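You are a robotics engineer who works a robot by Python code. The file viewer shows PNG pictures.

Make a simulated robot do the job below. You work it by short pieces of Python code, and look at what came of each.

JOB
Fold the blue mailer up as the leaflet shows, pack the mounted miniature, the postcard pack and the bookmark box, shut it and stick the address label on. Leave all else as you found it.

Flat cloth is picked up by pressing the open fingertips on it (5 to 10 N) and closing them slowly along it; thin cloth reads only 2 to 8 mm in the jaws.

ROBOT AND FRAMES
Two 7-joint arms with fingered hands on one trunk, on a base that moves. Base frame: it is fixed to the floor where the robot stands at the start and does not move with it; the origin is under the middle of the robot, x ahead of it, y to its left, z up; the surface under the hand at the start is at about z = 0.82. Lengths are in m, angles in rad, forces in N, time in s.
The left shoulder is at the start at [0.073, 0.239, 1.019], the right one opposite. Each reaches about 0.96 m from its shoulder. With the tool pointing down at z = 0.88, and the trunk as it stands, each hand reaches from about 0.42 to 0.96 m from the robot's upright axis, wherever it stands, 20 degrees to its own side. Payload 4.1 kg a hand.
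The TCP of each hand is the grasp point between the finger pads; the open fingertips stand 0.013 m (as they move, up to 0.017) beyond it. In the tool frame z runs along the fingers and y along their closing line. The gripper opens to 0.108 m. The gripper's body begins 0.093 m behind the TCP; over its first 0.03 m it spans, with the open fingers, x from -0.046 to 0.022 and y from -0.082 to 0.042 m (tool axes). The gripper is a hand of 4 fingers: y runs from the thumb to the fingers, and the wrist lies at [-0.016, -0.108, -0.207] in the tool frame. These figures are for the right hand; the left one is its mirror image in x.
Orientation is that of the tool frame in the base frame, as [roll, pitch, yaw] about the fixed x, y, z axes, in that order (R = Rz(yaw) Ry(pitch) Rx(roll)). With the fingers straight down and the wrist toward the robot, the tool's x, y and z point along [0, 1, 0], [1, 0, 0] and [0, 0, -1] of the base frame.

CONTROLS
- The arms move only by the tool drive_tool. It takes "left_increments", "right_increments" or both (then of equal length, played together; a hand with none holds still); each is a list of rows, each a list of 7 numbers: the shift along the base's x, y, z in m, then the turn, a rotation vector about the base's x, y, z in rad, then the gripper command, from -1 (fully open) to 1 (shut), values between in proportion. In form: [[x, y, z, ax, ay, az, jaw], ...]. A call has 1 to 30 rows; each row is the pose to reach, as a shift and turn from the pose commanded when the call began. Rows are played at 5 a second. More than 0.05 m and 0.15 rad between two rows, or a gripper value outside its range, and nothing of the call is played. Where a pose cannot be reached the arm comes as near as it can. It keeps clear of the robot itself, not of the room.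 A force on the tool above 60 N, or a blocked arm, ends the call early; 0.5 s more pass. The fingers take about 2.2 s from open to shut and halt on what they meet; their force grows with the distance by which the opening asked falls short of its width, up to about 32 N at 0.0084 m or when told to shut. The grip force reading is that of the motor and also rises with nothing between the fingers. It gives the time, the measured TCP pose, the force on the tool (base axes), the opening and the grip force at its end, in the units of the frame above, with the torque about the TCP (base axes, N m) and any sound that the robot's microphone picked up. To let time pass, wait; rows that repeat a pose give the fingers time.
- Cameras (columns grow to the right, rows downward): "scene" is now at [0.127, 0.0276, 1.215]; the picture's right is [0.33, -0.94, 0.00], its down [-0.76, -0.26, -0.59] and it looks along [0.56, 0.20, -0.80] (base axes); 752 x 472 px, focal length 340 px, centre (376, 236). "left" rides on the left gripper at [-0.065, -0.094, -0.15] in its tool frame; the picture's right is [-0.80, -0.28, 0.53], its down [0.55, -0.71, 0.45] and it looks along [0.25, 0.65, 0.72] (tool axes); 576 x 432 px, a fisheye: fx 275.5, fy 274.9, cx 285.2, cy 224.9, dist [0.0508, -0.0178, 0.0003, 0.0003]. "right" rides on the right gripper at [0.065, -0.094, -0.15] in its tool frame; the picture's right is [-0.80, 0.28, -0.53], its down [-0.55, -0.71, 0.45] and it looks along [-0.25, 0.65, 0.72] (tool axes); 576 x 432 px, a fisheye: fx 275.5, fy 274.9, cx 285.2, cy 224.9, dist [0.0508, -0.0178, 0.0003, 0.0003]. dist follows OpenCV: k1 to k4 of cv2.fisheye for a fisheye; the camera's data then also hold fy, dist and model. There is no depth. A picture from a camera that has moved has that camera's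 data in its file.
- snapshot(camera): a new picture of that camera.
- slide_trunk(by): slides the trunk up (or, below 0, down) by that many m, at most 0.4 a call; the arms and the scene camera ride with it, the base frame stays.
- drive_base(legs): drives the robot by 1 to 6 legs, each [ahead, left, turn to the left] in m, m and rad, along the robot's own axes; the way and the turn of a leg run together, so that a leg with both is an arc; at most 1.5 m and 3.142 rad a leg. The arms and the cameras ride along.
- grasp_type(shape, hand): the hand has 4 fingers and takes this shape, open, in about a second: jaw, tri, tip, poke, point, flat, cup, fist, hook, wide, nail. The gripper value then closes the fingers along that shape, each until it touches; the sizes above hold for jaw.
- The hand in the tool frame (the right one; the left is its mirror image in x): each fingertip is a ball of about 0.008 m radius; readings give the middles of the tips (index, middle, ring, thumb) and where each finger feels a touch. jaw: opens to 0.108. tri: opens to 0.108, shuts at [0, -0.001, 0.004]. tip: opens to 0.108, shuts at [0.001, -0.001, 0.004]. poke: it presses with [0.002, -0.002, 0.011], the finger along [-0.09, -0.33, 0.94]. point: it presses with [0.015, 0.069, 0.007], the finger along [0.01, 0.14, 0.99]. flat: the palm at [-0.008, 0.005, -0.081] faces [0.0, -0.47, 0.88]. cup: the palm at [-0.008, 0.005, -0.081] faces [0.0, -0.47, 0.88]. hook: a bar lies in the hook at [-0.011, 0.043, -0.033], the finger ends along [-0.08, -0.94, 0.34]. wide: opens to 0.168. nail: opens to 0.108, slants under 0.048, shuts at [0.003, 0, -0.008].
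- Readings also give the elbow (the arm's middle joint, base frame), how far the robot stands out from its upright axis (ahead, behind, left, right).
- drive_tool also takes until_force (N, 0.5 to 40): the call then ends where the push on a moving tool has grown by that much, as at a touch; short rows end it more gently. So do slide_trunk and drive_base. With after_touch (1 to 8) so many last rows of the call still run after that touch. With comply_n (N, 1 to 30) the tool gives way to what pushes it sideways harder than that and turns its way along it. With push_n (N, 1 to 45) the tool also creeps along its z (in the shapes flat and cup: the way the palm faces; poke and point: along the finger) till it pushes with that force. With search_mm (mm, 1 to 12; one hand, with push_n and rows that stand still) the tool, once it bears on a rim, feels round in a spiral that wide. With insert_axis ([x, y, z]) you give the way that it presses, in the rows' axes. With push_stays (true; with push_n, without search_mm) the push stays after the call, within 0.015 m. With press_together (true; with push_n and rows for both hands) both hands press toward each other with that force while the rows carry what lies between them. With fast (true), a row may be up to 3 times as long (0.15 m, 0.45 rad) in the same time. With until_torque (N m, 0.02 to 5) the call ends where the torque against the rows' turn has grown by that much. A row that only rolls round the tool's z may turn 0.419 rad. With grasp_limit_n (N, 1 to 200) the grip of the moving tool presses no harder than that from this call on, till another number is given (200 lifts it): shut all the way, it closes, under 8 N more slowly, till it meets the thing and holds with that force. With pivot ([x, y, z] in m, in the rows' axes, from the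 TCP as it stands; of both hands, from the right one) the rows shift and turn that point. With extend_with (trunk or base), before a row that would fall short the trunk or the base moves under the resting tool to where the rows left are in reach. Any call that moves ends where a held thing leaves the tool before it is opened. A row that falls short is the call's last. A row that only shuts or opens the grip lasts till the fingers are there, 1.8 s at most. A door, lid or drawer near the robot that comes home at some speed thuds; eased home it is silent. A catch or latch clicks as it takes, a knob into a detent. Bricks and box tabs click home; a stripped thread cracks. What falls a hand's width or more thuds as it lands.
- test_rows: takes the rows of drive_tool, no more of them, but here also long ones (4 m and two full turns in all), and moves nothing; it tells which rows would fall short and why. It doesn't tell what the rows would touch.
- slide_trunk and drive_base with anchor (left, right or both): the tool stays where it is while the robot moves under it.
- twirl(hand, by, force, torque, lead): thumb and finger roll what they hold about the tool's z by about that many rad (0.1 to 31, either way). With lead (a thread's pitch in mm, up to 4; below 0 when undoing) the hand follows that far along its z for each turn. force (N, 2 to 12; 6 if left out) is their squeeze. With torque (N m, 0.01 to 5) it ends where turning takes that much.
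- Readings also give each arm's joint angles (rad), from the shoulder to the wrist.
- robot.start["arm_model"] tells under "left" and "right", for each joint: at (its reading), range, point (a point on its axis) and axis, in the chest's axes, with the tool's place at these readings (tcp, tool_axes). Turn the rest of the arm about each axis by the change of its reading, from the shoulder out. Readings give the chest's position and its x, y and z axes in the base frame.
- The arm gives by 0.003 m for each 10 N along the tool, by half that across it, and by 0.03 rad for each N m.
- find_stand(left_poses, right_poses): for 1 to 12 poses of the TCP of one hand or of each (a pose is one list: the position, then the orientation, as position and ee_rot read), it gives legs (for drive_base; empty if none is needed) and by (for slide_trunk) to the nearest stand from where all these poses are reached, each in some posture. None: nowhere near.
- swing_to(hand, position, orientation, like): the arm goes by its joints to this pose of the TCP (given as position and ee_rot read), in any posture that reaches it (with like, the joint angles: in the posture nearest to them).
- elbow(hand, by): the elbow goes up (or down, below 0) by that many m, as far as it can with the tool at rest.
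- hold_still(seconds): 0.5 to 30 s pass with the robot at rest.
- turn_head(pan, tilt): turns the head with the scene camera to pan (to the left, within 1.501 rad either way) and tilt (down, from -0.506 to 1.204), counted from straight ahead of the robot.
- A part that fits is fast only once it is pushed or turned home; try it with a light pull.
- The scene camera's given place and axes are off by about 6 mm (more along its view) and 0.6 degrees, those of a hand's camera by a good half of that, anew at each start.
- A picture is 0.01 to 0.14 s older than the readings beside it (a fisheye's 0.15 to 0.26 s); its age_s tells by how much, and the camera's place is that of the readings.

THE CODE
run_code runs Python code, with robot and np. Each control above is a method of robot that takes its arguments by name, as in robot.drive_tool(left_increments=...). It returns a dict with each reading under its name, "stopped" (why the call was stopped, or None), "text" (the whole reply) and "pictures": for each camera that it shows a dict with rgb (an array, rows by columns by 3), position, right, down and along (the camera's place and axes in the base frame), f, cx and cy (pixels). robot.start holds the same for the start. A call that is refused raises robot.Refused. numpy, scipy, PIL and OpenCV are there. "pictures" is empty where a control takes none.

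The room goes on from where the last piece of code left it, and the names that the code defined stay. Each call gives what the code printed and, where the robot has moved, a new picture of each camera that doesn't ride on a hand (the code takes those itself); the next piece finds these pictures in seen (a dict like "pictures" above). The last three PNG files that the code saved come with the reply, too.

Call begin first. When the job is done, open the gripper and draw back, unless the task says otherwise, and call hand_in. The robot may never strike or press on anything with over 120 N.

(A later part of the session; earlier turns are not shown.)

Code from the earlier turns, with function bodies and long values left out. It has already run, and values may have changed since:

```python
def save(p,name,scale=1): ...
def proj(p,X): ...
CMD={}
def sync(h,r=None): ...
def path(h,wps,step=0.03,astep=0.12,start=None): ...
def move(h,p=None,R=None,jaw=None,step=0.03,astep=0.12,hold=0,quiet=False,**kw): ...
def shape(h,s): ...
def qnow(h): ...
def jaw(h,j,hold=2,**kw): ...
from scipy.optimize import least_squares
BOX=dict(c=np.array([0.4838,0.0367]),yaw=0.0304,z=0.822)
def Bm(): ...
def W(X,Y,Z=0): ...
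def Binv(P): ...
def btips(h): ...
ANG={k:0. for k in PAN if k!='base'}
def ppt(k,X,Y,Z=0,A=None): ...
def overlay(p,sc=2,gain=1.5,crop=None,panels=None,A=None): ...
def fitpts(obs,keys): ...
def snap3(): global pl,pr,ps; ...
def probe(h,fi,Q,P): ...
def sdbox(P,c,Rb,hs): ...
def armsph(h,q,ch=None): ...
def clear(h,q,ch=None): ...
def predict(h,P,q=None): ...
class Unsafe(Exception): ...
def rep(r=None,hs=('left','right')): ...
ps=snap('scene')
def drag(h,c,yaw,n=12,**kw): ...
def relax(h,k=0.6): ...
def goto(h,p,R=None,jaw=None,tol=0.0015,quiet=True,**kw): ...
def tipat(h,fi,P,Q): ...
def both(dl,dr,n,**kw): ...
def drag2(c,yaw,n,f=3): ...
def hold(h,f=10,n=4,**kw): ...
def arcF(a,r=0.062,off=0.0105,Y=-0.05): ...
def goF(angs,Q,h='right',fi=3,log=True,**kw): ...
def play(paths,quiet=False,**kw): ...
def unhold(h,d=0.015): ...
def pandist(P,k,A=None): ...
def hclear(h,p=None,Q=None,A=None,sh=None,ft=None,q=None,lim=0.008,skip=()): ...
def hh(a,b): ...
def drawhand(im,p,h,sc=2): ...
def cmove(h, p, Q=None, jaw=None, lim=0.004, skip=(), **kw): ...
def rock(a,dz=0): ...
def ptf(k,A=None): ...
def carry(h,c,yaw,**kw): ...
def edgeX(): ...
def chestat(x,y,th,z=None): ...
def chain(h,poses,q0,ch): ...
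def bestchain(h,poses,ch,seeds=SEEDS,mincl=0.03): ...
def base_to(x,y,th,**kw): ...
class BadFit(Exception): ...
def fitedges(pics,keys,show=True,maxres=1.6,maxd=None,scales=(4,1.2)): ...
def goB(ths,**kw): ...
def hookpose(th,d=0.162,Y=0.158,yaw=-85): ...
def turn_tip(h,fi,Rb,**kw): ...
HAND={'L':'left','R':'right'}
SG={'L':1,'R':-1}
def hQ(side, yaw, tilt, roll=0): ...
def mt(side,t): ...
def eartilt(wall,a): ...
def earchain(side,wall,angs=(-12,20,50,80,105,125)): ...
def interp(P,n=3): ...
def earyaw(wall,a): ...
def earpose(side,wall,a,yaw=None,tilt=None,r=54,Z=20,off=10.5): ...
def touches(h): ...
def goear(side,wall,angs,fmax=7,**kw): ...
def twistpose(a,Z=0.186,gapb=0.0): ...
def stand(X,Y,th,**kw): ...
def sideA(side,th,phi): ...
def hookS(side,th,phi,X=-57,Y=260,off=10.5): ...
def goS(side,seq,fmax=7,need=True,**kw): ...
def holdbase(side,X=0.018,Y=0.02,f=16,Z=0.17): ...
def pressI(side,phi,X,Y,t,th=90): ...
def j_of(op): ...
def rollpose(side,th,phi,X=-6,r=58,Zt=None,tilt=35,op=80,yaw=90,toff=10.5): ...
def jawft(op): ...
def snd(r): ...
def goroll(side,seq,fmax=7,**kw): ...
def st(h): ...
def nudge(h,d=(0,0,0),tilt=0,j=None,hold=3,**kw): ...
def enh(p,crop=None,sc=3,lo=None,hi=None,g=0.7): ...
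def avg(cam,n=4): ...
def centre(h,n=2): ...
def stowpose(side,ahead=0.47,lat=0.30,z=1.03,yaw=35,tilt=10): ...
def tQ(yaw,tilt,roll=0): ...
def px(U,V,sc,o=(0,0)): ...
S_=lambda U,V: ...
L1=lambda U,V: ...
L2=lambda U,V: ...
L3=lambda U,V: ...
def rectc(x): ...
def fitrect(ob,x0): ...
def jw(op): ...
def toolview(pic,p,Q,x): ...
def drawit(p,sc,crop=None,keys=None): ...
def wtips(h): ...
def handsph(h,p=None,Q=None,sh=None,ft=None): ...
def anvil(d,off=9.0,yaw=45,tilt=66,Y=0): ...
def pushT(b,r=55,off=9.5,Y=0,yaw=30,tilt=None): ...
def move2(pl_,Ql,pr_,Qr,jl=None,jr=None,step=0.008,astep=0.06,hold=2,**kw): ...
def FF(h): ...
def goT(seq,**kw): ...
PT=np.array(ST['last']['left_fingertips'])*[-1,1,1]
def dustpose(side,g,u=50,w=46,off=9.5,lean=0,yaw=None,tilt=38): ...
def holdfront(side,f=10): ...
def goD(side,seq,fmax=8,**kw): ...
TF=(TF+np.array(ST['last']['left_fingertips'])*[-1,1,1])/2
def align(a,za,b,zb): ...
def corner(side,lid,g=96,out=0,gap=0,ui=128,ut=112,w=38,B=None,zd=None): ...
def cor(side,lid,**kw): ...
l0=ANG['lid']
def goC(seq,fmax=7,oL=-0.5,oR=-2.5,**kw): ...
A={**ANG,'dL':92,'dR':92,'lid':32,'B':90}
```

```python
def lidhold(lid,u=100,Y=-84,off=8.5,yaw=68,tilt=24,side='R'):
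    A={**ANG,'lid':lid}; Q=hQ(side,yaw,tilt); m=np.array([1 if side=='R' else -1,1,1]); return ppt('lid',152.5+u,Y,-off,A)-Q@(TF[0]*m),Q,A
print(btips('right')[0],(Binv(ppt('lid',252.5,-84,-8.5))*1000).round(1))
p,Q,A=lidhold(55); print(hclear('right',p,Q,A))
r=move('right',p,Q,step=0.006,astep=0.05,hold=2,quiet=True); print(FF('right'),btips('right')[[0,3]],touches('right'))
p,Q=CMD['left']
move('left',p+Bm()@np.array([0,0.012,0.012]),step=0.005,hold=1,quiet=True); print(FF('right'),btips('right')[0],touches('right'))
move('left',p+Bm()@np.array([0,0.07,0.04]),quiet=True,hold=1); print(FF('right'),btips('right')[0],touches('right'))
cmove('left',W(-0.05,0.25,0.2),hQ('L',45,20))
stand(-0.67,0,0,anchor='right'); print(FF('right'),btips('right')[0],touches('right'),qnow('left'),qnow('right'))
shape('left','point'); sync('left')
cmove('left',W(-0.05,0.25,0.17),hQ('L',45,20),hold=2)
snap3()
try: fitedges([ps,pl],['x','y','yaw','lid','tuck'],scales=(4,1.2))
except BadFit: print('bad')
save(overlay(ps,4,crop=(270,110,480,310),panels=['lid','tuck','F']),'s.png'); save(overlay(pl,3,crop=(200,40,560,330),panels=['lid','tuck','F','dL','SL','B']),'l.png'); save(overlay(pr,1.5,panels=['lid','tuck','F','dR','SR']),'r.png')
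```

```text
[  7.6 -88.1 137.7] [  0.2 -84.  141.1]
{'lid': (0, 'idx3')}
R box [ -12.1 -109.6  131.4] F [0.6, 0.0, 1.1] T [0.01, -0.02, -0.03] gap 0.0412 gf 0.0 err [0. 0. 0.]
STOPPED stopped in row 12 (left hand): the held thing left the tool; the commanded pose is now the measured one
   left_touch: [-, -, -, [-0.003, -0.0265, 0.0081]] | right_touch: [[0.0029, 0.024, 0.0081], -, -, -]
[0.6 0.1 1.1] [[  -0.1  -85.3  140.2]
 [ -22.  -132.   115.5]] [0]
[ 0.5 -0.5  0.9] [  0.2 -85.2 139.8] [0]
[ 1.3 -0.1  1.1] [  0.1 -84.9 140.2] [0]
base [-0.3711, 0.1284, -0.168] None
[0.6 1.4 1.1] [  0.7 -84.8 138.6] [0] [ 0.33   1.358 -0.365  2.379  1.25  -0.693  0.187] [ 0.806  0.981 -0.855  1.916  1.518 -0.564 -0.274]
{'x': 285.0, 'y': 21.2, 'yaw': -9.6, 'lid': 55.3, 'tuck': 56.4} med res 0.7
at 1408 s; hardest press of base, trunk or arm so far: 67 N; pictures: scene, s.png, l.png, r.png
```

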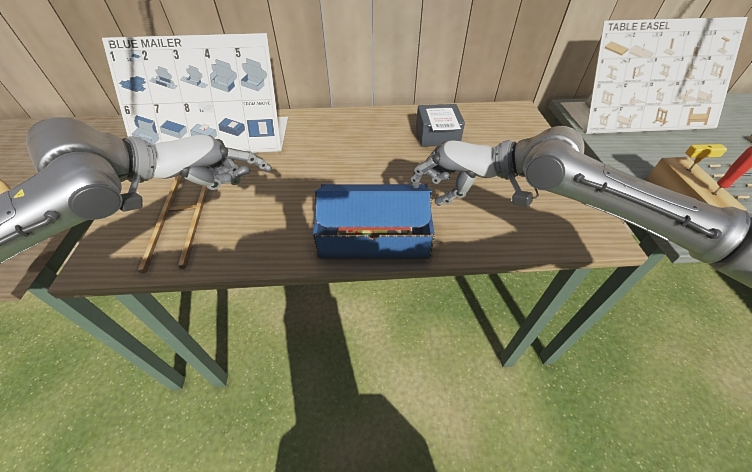

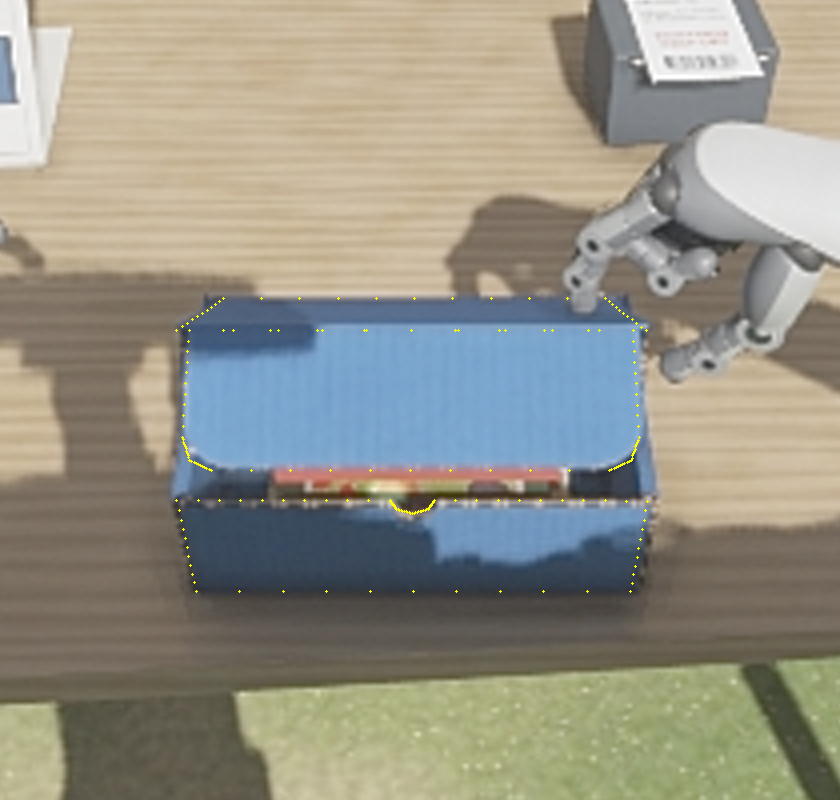

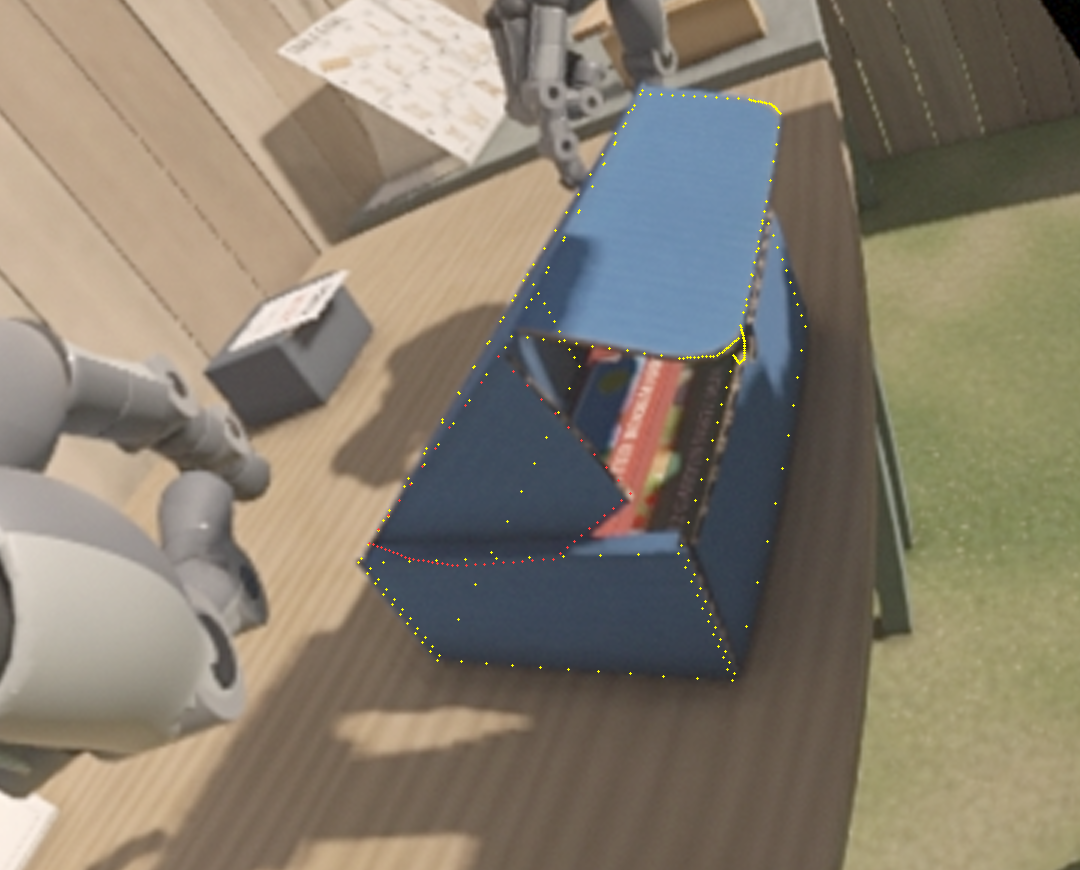

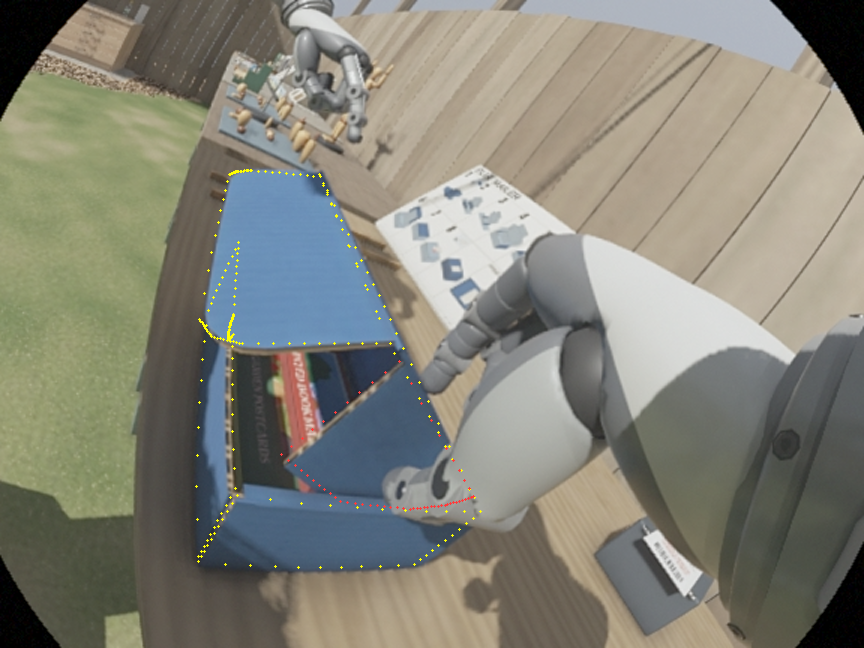

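```python
def tuckpose(lid,b,r=54,Y=0,off=9.5,yaw=35,tilt=38):
    A={**ANG,'lid':lid,'tuck':b}; Q=hQ('L',yaw,tilt); return ppt('tuck',303+r,Y,-off,A)-Q@(PT[0]*[-1,1,1]),Q,A
P=[]
for lid,b in ((55,56),(58,80),(60,104),(66,104)):
    p,Q,A=tuckpose(lid,b); P.append((p,Q,None)); print(lid,b,np.round(Binv(p)*1000),(Binv(ppt('tuck',373,0,0,A))*1000).round(1),hclear('left',p,Q,A),hh(handsph('left',p,Q),handsph('right')))
o=predict('left',path('left',P)); print(max(e for q,e in o),o[-1][0].round(2),min(clear('left',q) for q,e in o))
p,Q,A=tuckpose(55,56,off=55); cmove('left',p+Bm()@np.array([0,0.06,0]),Q); p,Q,A=tuckpose(55,56,off=16); cmove('left',p,Q,exact=True)
def goK(seq,fmax=8,**kw):
    for lid,b,r_ in seq:
        p1,Q1,A=tuckpose(lid,b,r_,**kw); p2,Q2,_=lidhold(lid); r=move2(p1,Q1,p2,Q2,step=0.006,astep=0.05)
        print(lid,b,'L',FF('left'),btips('left')[0],touches('left'),'R',FF('right'),btips('right')[0],touches('right'),r['stopped'] or '',snd(r))
        if max(np.linalg.norm(FF('left')),np.linalg.norm(FF('right')))>fmax: return False
    return True
goK([(55,58,54),(56,70,54),(57,82,54),(58,93,54),(59,102,54)])
snap3(); A={**ANG,'lid':59,'tuck':100}
save(overlay(pr,3,crop=(80,90,340,400),panels=['tuck','F'],A=A),'r.png'); save(overlay(pl,2,crop=(200,40,560,400),panels=['tuck','F'],A=A),'l.png')
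```

```text
55 56 [-135.   42.  112.] [-111.6    0.   137.7] {'tuck': (2, 'idx3')} (116, 'idx3', 'idx2')
58 80 [-129.   42.   82.] [-97.5   0.  104.2] {'tuck': (1, 'idx3')} (114, 'idx3', 'idx3')
60 104 [-112.   42.   62.] [-72.6  -0.   84.5] {'tuck': (1, 'idx3')} (106, 'idx3', 'idx3')
66 104 [-114.   42.   45.] [-72.6   0.   68.8] {'F': (5, 'idx3'), 'tuck': (0, 'idx3')} (113, 'idx3', 'idx3')
2.4681086779510965e-05 [ 0.09  0.42 -0.69  2.14 -0.03 -0.65  0.42] (np.float64(0.11670389142453809), 'table', 3)
55 58 L [ 0.   0.1 -0.2] [-100.2   -1.7  153.7] [] R [ 0.8 -0.5  0.6] [  0.  -82.9 140.9] [0]  []
56 70 L [-0.6  0.6  1. ] [-96.1  -0.8 138.3] [0] R [1.3 0.2 0.3] [ -1.6 -84.3 139.9] [0]  []
57 82 L [-1.8 -0.2  1.5] [-91.4  -1.6 127.1] [0] R [0.1 0.2 0.5] [ -3.2 -85.7 138.7] []  []
58 93 L [-2.2 -0.4  1.8] [-85.3   0.1 116.2] [0] R [ 0.2 -0.1  0.7] [ -4.5 -84.7 136.6] []  []
59 102 L [-1.6  0.   1.1] [-77.5  -0.8 109.6] [0] R [ 0.2 -0.1  0.2] [ -4.6 -85.6 135.6] []  []
at 1419 s; hardest press of base, trunk or arm so far: 67 N; pictures: scene, r.png, l.png
```

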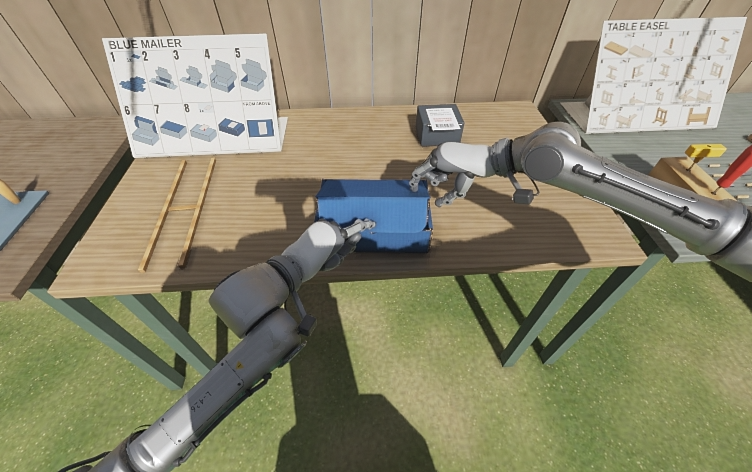

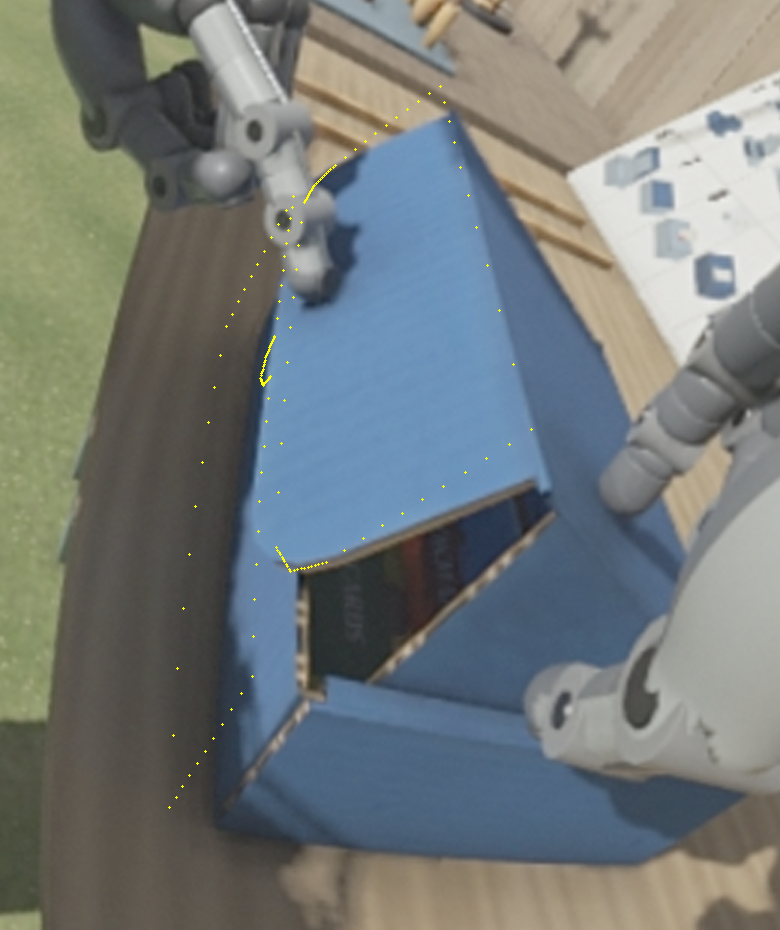

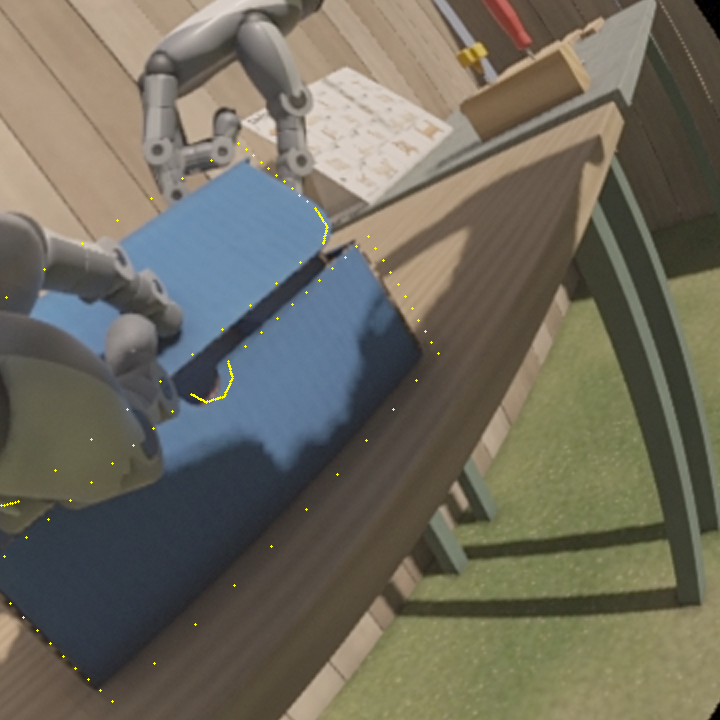

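```python
BOX['c']+=Bm()[:2,0]*0.013; ANG.update(lid=61,tuck=85,B=89)
try: fitedges([ps,pl,pr],['x','y','yaw','lid','tuck'],scales=(5,2.5,1.2))
except BadFit: print('bad')
save(overlay(pr,3,crop=(80,90,340,400),panels=['tuck','F','SR','lid','B']),'r.png'); save(overlay(pl,2,crop=(200,40,560,400),panels=['tuck','F']),'l.png')
print(btips('left')[0],(Binv(ppt('tuck',373,0,0))*1000).round(1),(Binv(ppt('tuck',357,0,-9.5))*1000).round(1))
ft=jawft(100); ft[1:3]=TF[1:3]; ft[0,0]=0
for yaw,tilt in ((90,0),(90,12),(90,20)):
    Q=hQ('R',yaw,tilt); p=W(0.092,-0.05,0.045); o=predict('right',path('right',[(p+[0,0,0.1],Q,None),(p,Q,None)]))
    print(yaw,tilt,max(e for q,e in o),o[-1][0].round(2),clear('right',o[-1][0]),hclear('right',p,Q,sh='tip',ft=ft,lim=0.012),(Binv(p+ft[[0,3]]@Q.T)*1000).round())
```

```text
{'x': 300.8, 'y': 15.9, 'yaw': -9.9, 'lid': 63.4, 'tuck': 78.9} med res 0.46
[-93.9   1.4 109.6] [-98.9   0.   91.5] [-96.3   0.  109.9]
90 0 0.00011761976632573927 [ 1.29  0.33 -0.99  0.66  1.79 -1.22 -1.16] (np.float64(0.15755816185205856), 'table', 3) {'B': (-2, 'idx1'), 'lid': (-2, 'idx1'), 'eBR': (10, 'th2'), 'dR': (9, 'th2'), 'TR': (12, 'th2'), 'IR': (12, 'th2')} [[  92.    7.   41.]
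 [  98. -107.   43.]]
90 12 0.00018389479979009639 [ 1.24  0.34 -0.85  0.59  1.9  -1.24 -1.33] (np.float64(0.13837699174843016), 'table', 3) {'B': (-1, 'idx2'), 'lid': (-1, 'idx2'), 'eBR': (7, 'th2'), 'dR': (7, 'th1'), 'SR': (8, 'th1'), 'TR': (9, 'th1'), 'IR': (9, 'th1')} [[  92.    7.   53.]
 [  98. -105.   31.]]
90 20 0.00029112608216012604 [ 1.26  0.28 -0.69  0.36  1.93 -1.32 -1.52] (np.float64(0.12211613824413776), 'table', 3) {'B': (1, 'idx2'), 'lid': (1, 'idx2'), 'eBR': (3, 'th1'), 'dR': (6, 'th1'), 'SR': (4, 'th1'), 'TR': (6, 'th1'), 'IR': (6, 'th1')} [[  92.    5.   61.]
 [  98. -103.   24.]]
at 1419 s; hardest press of base, trunk or arm so far: 67 N; pictures: r.png, l.png
```

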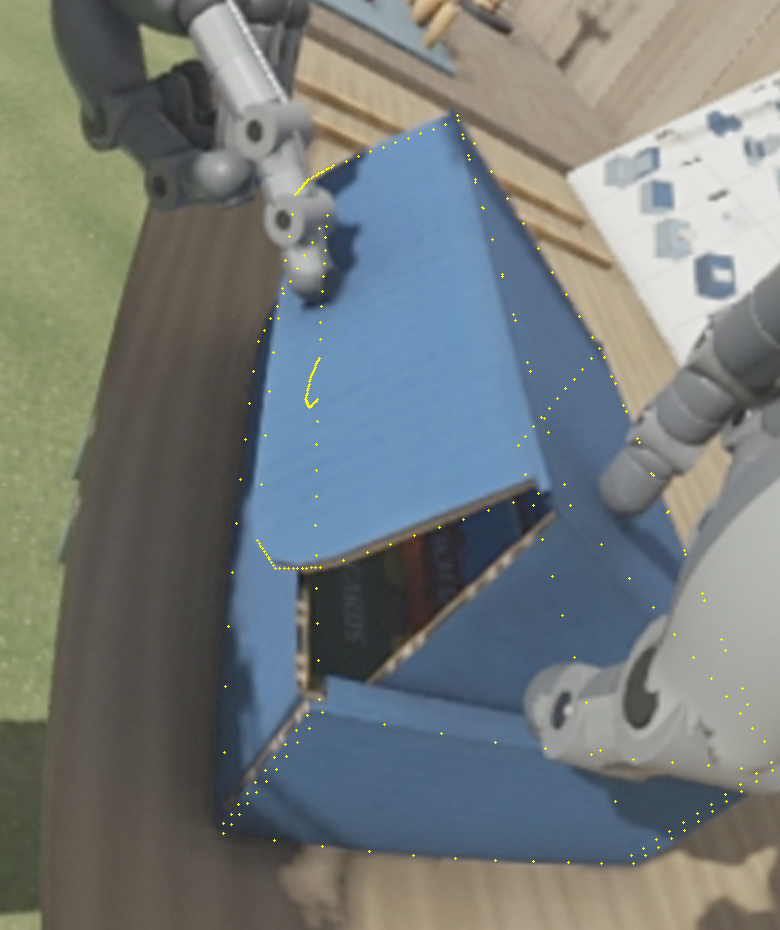

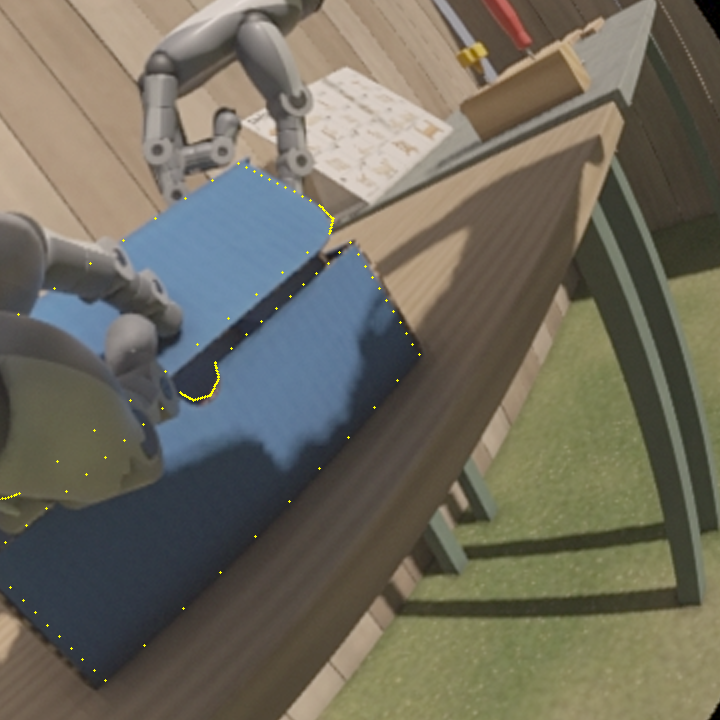

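```python
ANG['F']=86
p,Q=CMD['right']; cmove('right',p+Bm()@np.array([0.03,-0.02,0.04]),Q,lim=0.0)
jaw('right',j_of(100),hold=4)
Q=hQ('R',86,4)
cmove('right',W(0.108,-0.05,0.15),Q); cmove('right',W(0.108,-0.05,0.045),Q,exact=True); print(btips('right')[[0,3]],qnow('right'),FF('left'),touches('left'))
for X in (0.101,0.097,0.094,0.091):
    r=move('right',W(X,-0.05,0.045),Q,step=0.003,hold=2,quiet=True); print(X,FF('right'),btips('right')[[0,3]].tolist(),r.get('right_touch'),FF('left'))
    if touches('right'): break
snap3(); save(overlay(pl,2,crop=(200,40,560,400),panels=['tuck','F']),'l.png'); save(overlay(pr,1.5,panels=['B','lid','SR','tuck']),'r.png')
```

```text
[[ 110.7    7.2   44.5]
 [ 110.5 -108.5   38.5]] [ 1.279  0.33  -0.92   0.616  1.799 -1.197 -1.178] [-1.  -0.6  1.4] [0]
0.101 [-0. -0.  0.] [[103.5, 6.9, 45.1], [103.1, -108.8, 39.1]] None [-1.4  0.   1.9]
0.097 [-0.  -0.1  0.2] [[99.7, 6.4, 45.8], [99.3, -109.3, 39.6]] None [-1.2 -0.5  1. ]
0.094 [0.8 0.1 0.2] [[97.1, 5.6, 47.6], [97.2, -105.3, 41.4]] [None, None, None, [0.0083, -0.0513, -0.0325]] [-1.2  0.2  0.7]
at 1431 s; hardest press of base, trunk or arm so far: 67 N; pictures: scene, l.png, r.png
```

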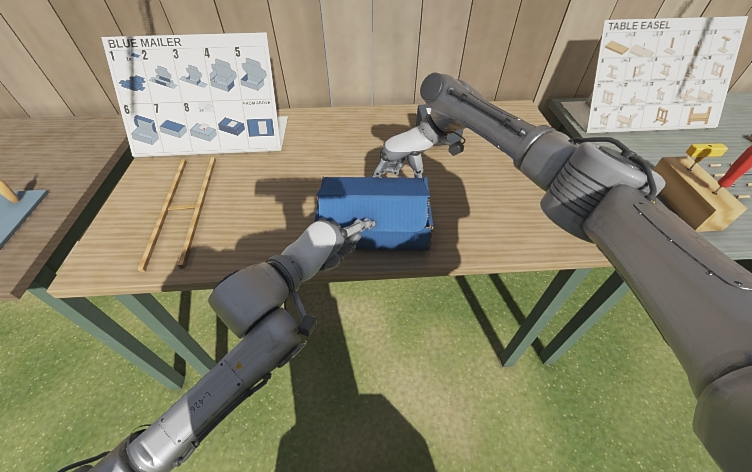

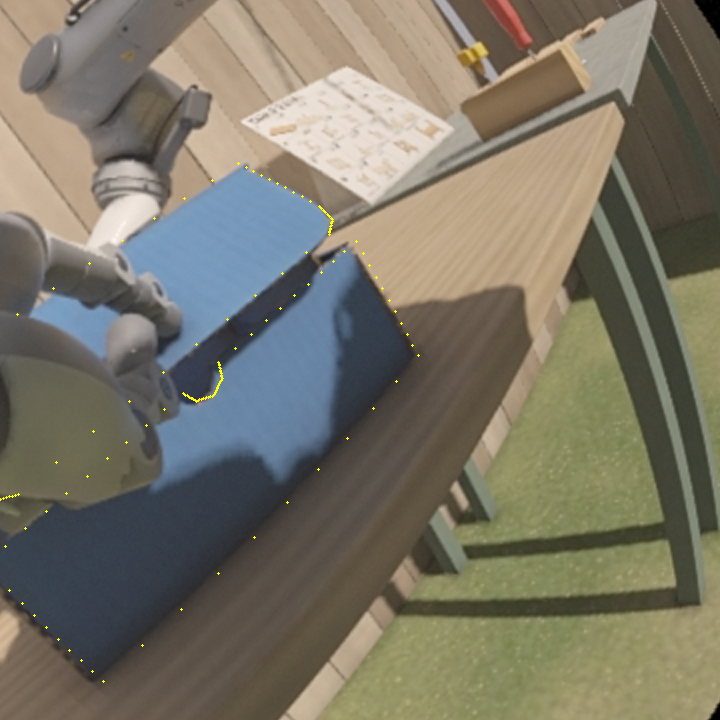

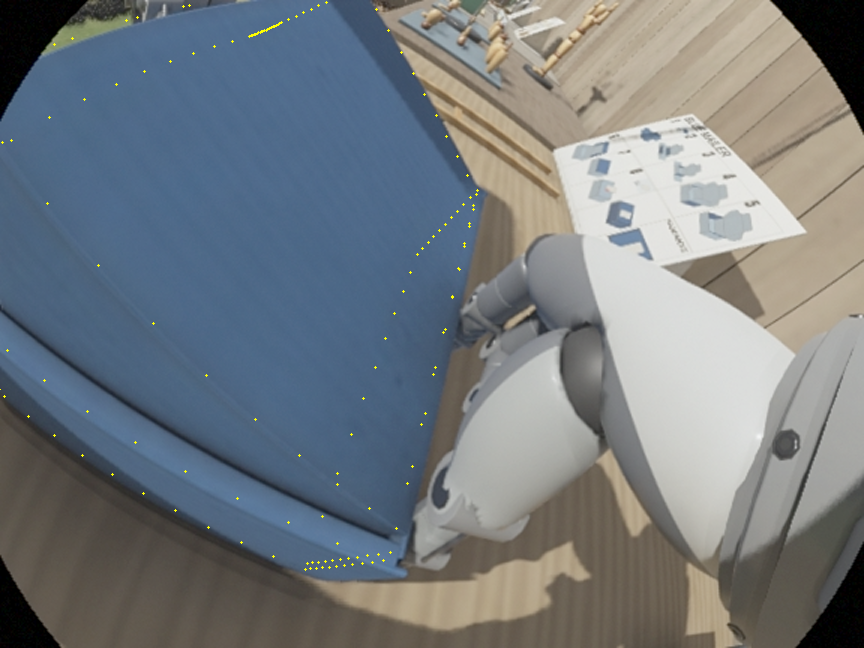

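```python
def dl(d,h='left',**kw):
    r=move(h,CMD[h][0]+Bm()@np.array(d)/1000,step=0.004,hold=2,quiet=True,**kw)
    print(d,'L',FF('left'),btips('left')[0],touches('left'),'R',FF('right'),touches('right'),r['stopped'] or '',snd(r)); return r
for d in ((6,0,0.5),(6,0,0.5),(5,0,0),(4,0,0)):
    dl(d)
    if np.linalg.norm(FF('left'))>7: break
snap3(); ANG.update(lid=64,tuck=97,B=85)
try: fitedges([ps,pl],['x','y','yaw','lid','tuck'],scales=(5,2.5,1.2))
except BadFit: print('bad')
print((Binv(ppt('tuck',373,0,0))*1000).round(1))
save(overlay(pl,3,crop=(200,80,440,400),panels=['tuck','F']),'l.png'); save(enh(avg('left',3),(200,80,440,400),3,hi=200),'l2.png'); save(enh(avg('scene',3),(300,160,450,270),6,hi=200),'s.png')
```

```text
(6, 0, 0.5) L [-2.5 -0.4  0.8] [-89.7   2.7 108.2] [0] R [ 1.7 -0.3  0.4] [0, 3]  []
(6, 0, 0.5) L [-2.9  0.9  1. ] [-82.4   1.8 109.8] [0] R [1.8 0.  0.3] [0, 3]  []
(5, 0, 0) L [-3.2  0.1  1.3] [-78.9   1.8 107.8] [0] R [ 2.5 -0.5  0.2] [0, 3]  []
(4, 0, 0) L [-3.5 -0.3  1. ] [-75.2   1.7 109.5] [0] R [ 2.9 -0.   0.2] [0, 3]  []
{'x': 306.9, 'y': 17.6, 'yaw': -9.6, 'lid': 65.0, 'tuck': 86.0} med res 0.64
[-85.9   0.   93.6]
at 1436 s; hardest press of base, trunk or arm so far: 67 N; pictures: scene, l.png, l2.png, s.png
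```

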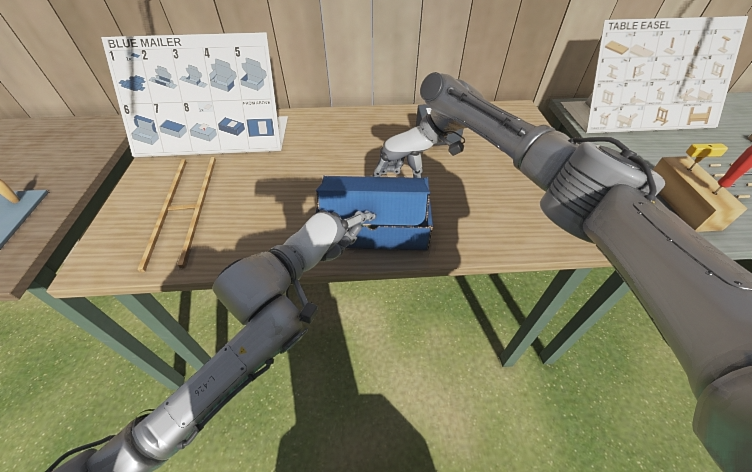

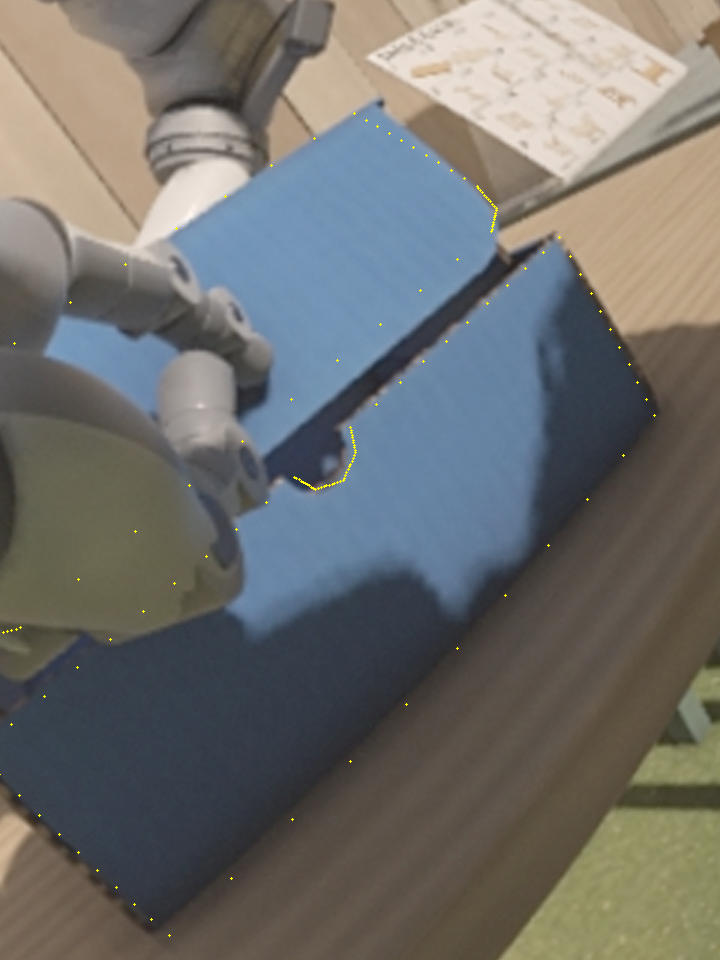

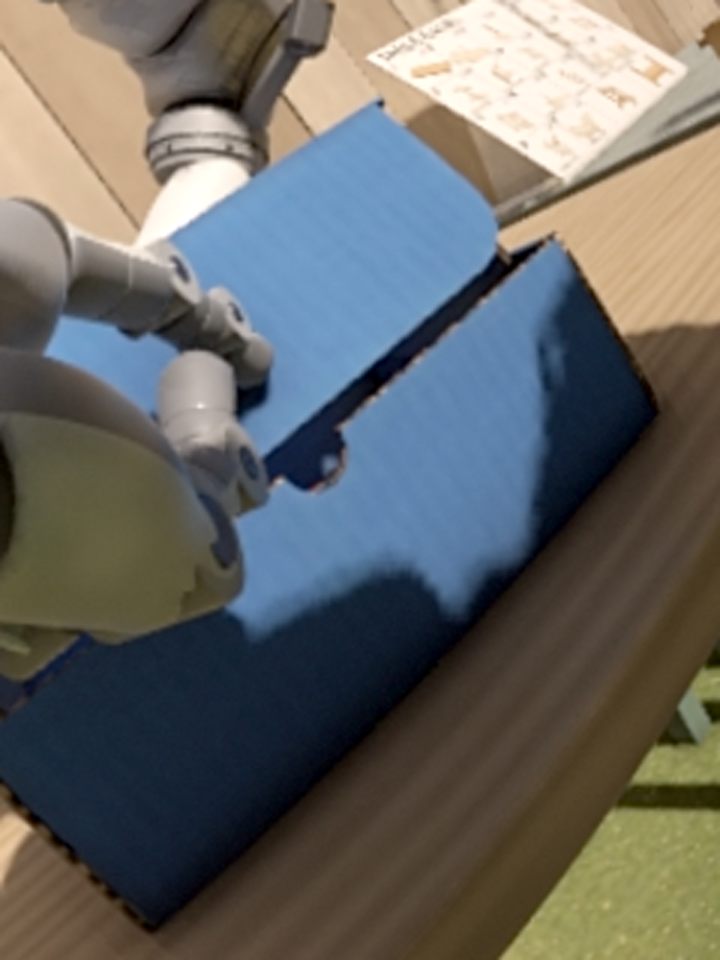

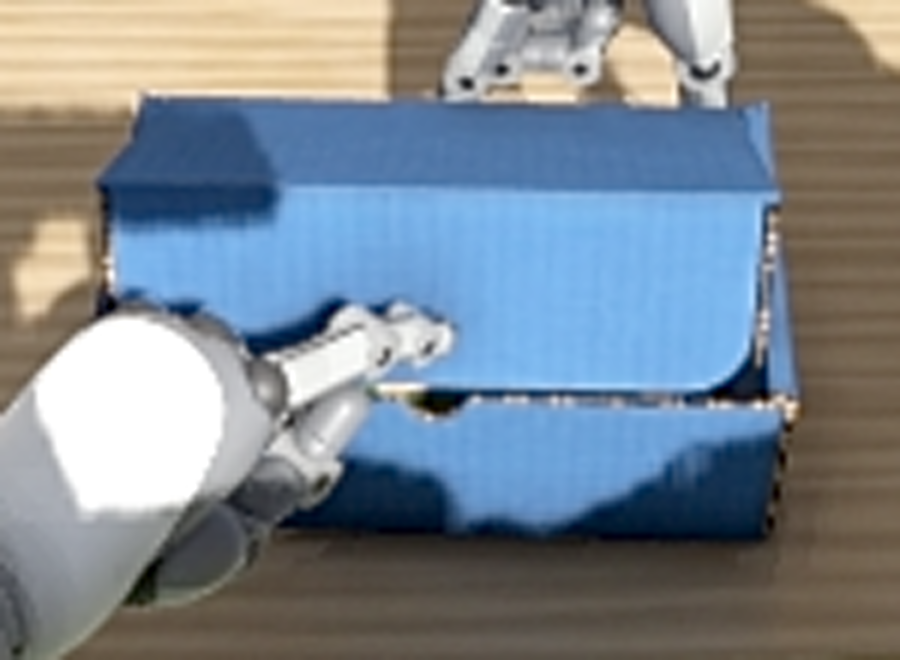

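```python
def lineXZ(obs,x0=(-0.08,0.08)):
    def f(x):
        out=[]
        for p,u,v in obs:
            q=proj(p,np.array([W(x[0],Y,x[1]) for Y in np.linspace(-0.125,0.125,60)])); i=np.argmin(np.hypot(*(q-[u,v]).T)); i=min(i,58)
            t=q[i+1]-q[i]; t/=np.linalg.norm(t); d=np.array([u,v])-q[i]; out.append(t[0]*d[1]-t[1]*d[0])
        return out
    s=least_squares(f,x0,diff_step=1e-3); return (s.x*1000).round(1),np.round(s.fun,1)
Lc=lambda U,V:(pl,*px(U,V,3,(200,80))); Sc=lambda U,V:(ps,*px(U,V,6,(300,160)))
print('tuck edge',lineXZ([Lc(480,264),Lc(266,457),Sc(690,391),Sc(470,386)]))
print('F top',lineXZ([Lc(550,240),Lc(350,421),Sc(770,407),Sc(490,403)]))
print('ridge',lineXZ([Lc(372,102),Lc(180,232),Sc(760,192),Sc(290,185)],(-0.05,0.15)))
print(btips('left')[0])
```

```text
tuck edge (array([-81.7,  86.1]), array([ 1.1, -0.9, -0.4,  0.4]))
F top (array([-81.3,  77.5]), array([ 0.1, -0.1, -0.3,  0.3]))
ridge (array([-53.5, 149.9]), array([ 0.8, -0.7, -0.6,  0.6]))
[-80.9  -0.7 109.5]
at 1436 s; hardest press of base, trunk or arm so far: 67 N; pictures: none, as the robot has not moved
```

```python
for d in ((3,0,0),(3,0,0),(-0.5,0,-6),(-1,0,-6),(-1,0,-6)):
    dl(d)
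    if np.linalg.norm(FF('left'))>7: break
pl=avg('left',3); ps=avg('scene',3)
save(enh(pl,(200,80,440,400),3,hi=200),'l2.png'); save(enh(ps,(300,160,450,270),6,hi=200),'s.png')
```

```text
(3, 0, 0) L [-3.7 -0.   1.2] [-76.7   0.3 110.2] [0] R [3.3 1.1 0.8] [0, 3]  []
(3, 0, 0) L [-3.3  0.   1.2] [-73.2  -0.6 109.1] [0] R [ 2.1 -0.6 -0. ] [0, 3]  []
(-0.5, 0, -6) L [-3.   0.   1.9] [-73.   -0.3 106.1] [0] R [ 2.9 -0.5  0.2] [0, 3]  []
(-1, 0, -6) L [-1.9  0.5  1.1] [-75.    2.7  98. ] [0] R [ 2.2 -0.5  0.2] [0]  []
(-1, 0, -6) L [-2.1  0.5  1.4] [-74.8  -1.4  91.7] [0] R [ 2.6 -0.5  0.1] [0, 3]  []
at 1442 s; hardest press of base, trunk or arm so far: 67 N; pictures: scene, l2.png, s.png
```

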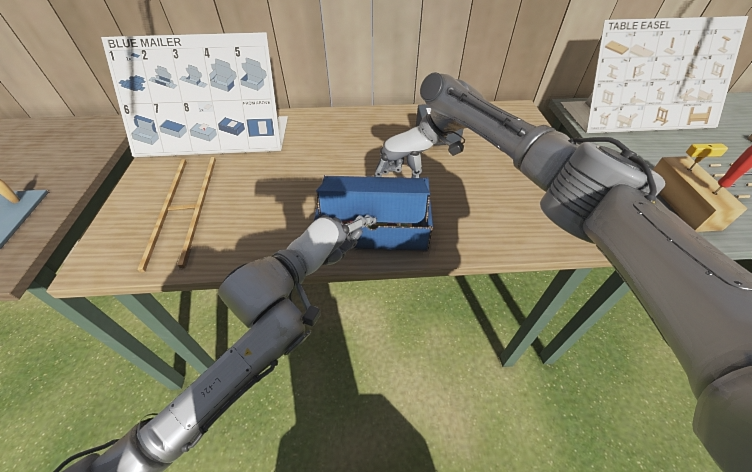

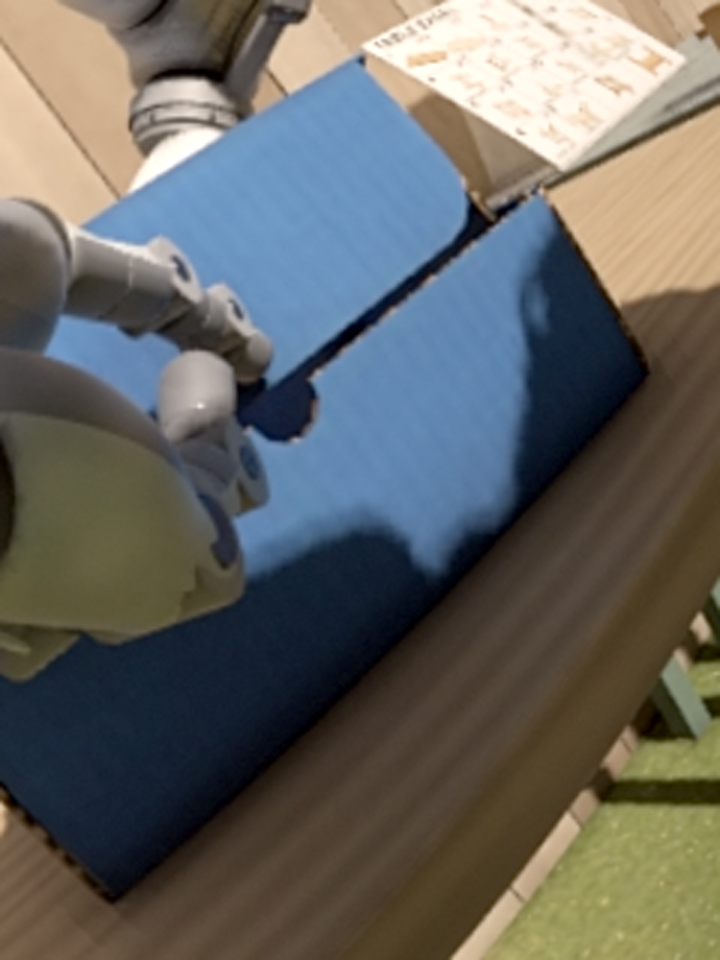

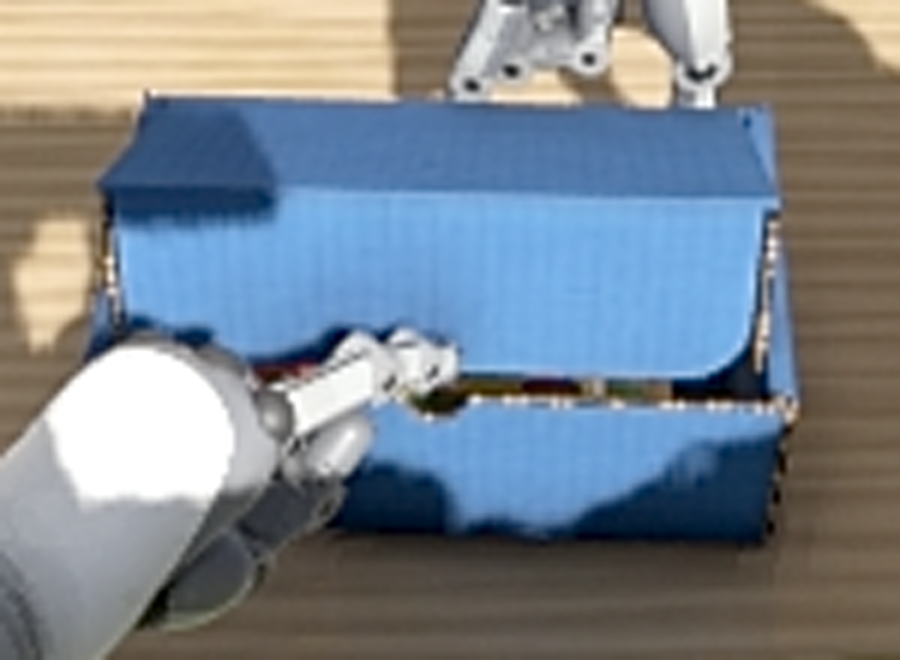

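```python
ANG.update(B=86,lid=65.5,tuck=103)
dl((3,0,0),'right'); dl((6,0,0),'right'); 
Q=hQ('R',88,2)
move('right',W(0.10,-0.05,0.16),Q,quiet=True); print(FF('left'),btips('left')[0],touches('left'))
jaw('right',j_of(70),hold=3)
def lidtop(al,u=95,off=8.5,Y=-0.035,hx=83):
    a=np.radians(al); return W((hx-u*np.cos(a)+(off+1.5)*np.sin(a))/1000,Y,(76.5+u*np.sin(a)+(off+1.5)*np.cos(a))/1000+0.003)
cmove('right',lidtop(28.5,off=30),Q); cmove('right',lidtop(28.5,off=15),Q,exact=True,lim=0.001); print(FF('left'),btips('left')[0],touches('left'),btips('right')[[0,3]])
snap3()
save(enh(pl,(200,80,440,400),3,hi=200),'l2.png'); save(enh(ps,(300,160,450,270),6,hi=200),'s.png'); save(enh(pr,None,1.5,hi=200),'r.png')
```

```text
R box [ 90.  -51.6  45.2] F [0.54, -1.04, -0.16] T [0.02, 0.0, -0.03] gap 0.1009 gf 0.1 err [0. 0. 0.]
STOPPED stopped in row 3 (right hand): the held thing left the tool; the commanded pose is now the measured one
   left_touch: [[-0.0109, 0.0727, 0.0053], -, -, -]
(3, 0, 0) L [-1.6 -0.9  1.4] [-76.8   0.6  89.6] [0] R [ 0.7 -0.9 -0.2] [] stopped in row 3 (right hand): the held thing left the tool; the commanded pose is now the measured one []
(6, 0, 0) L [-1.2 -0.4  1. ] [-76.8   0.4  92.3] [0] R [ 0.3  0.1 -0.2] []  []
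[-1.1  0.3  0.9] [-76.2  -0.5  93. ] [0]
[-1.2  0.1  0.6] [-76.3  -2.3  91.4] [0] [[  9.8   7.3 137. ]
 [ 11.2 -79.1 135.1]]
at 1450 s; hardest press of base, trunk or arm so far: 67 N; pictures: scene, l2.png, s.png, r.png
```

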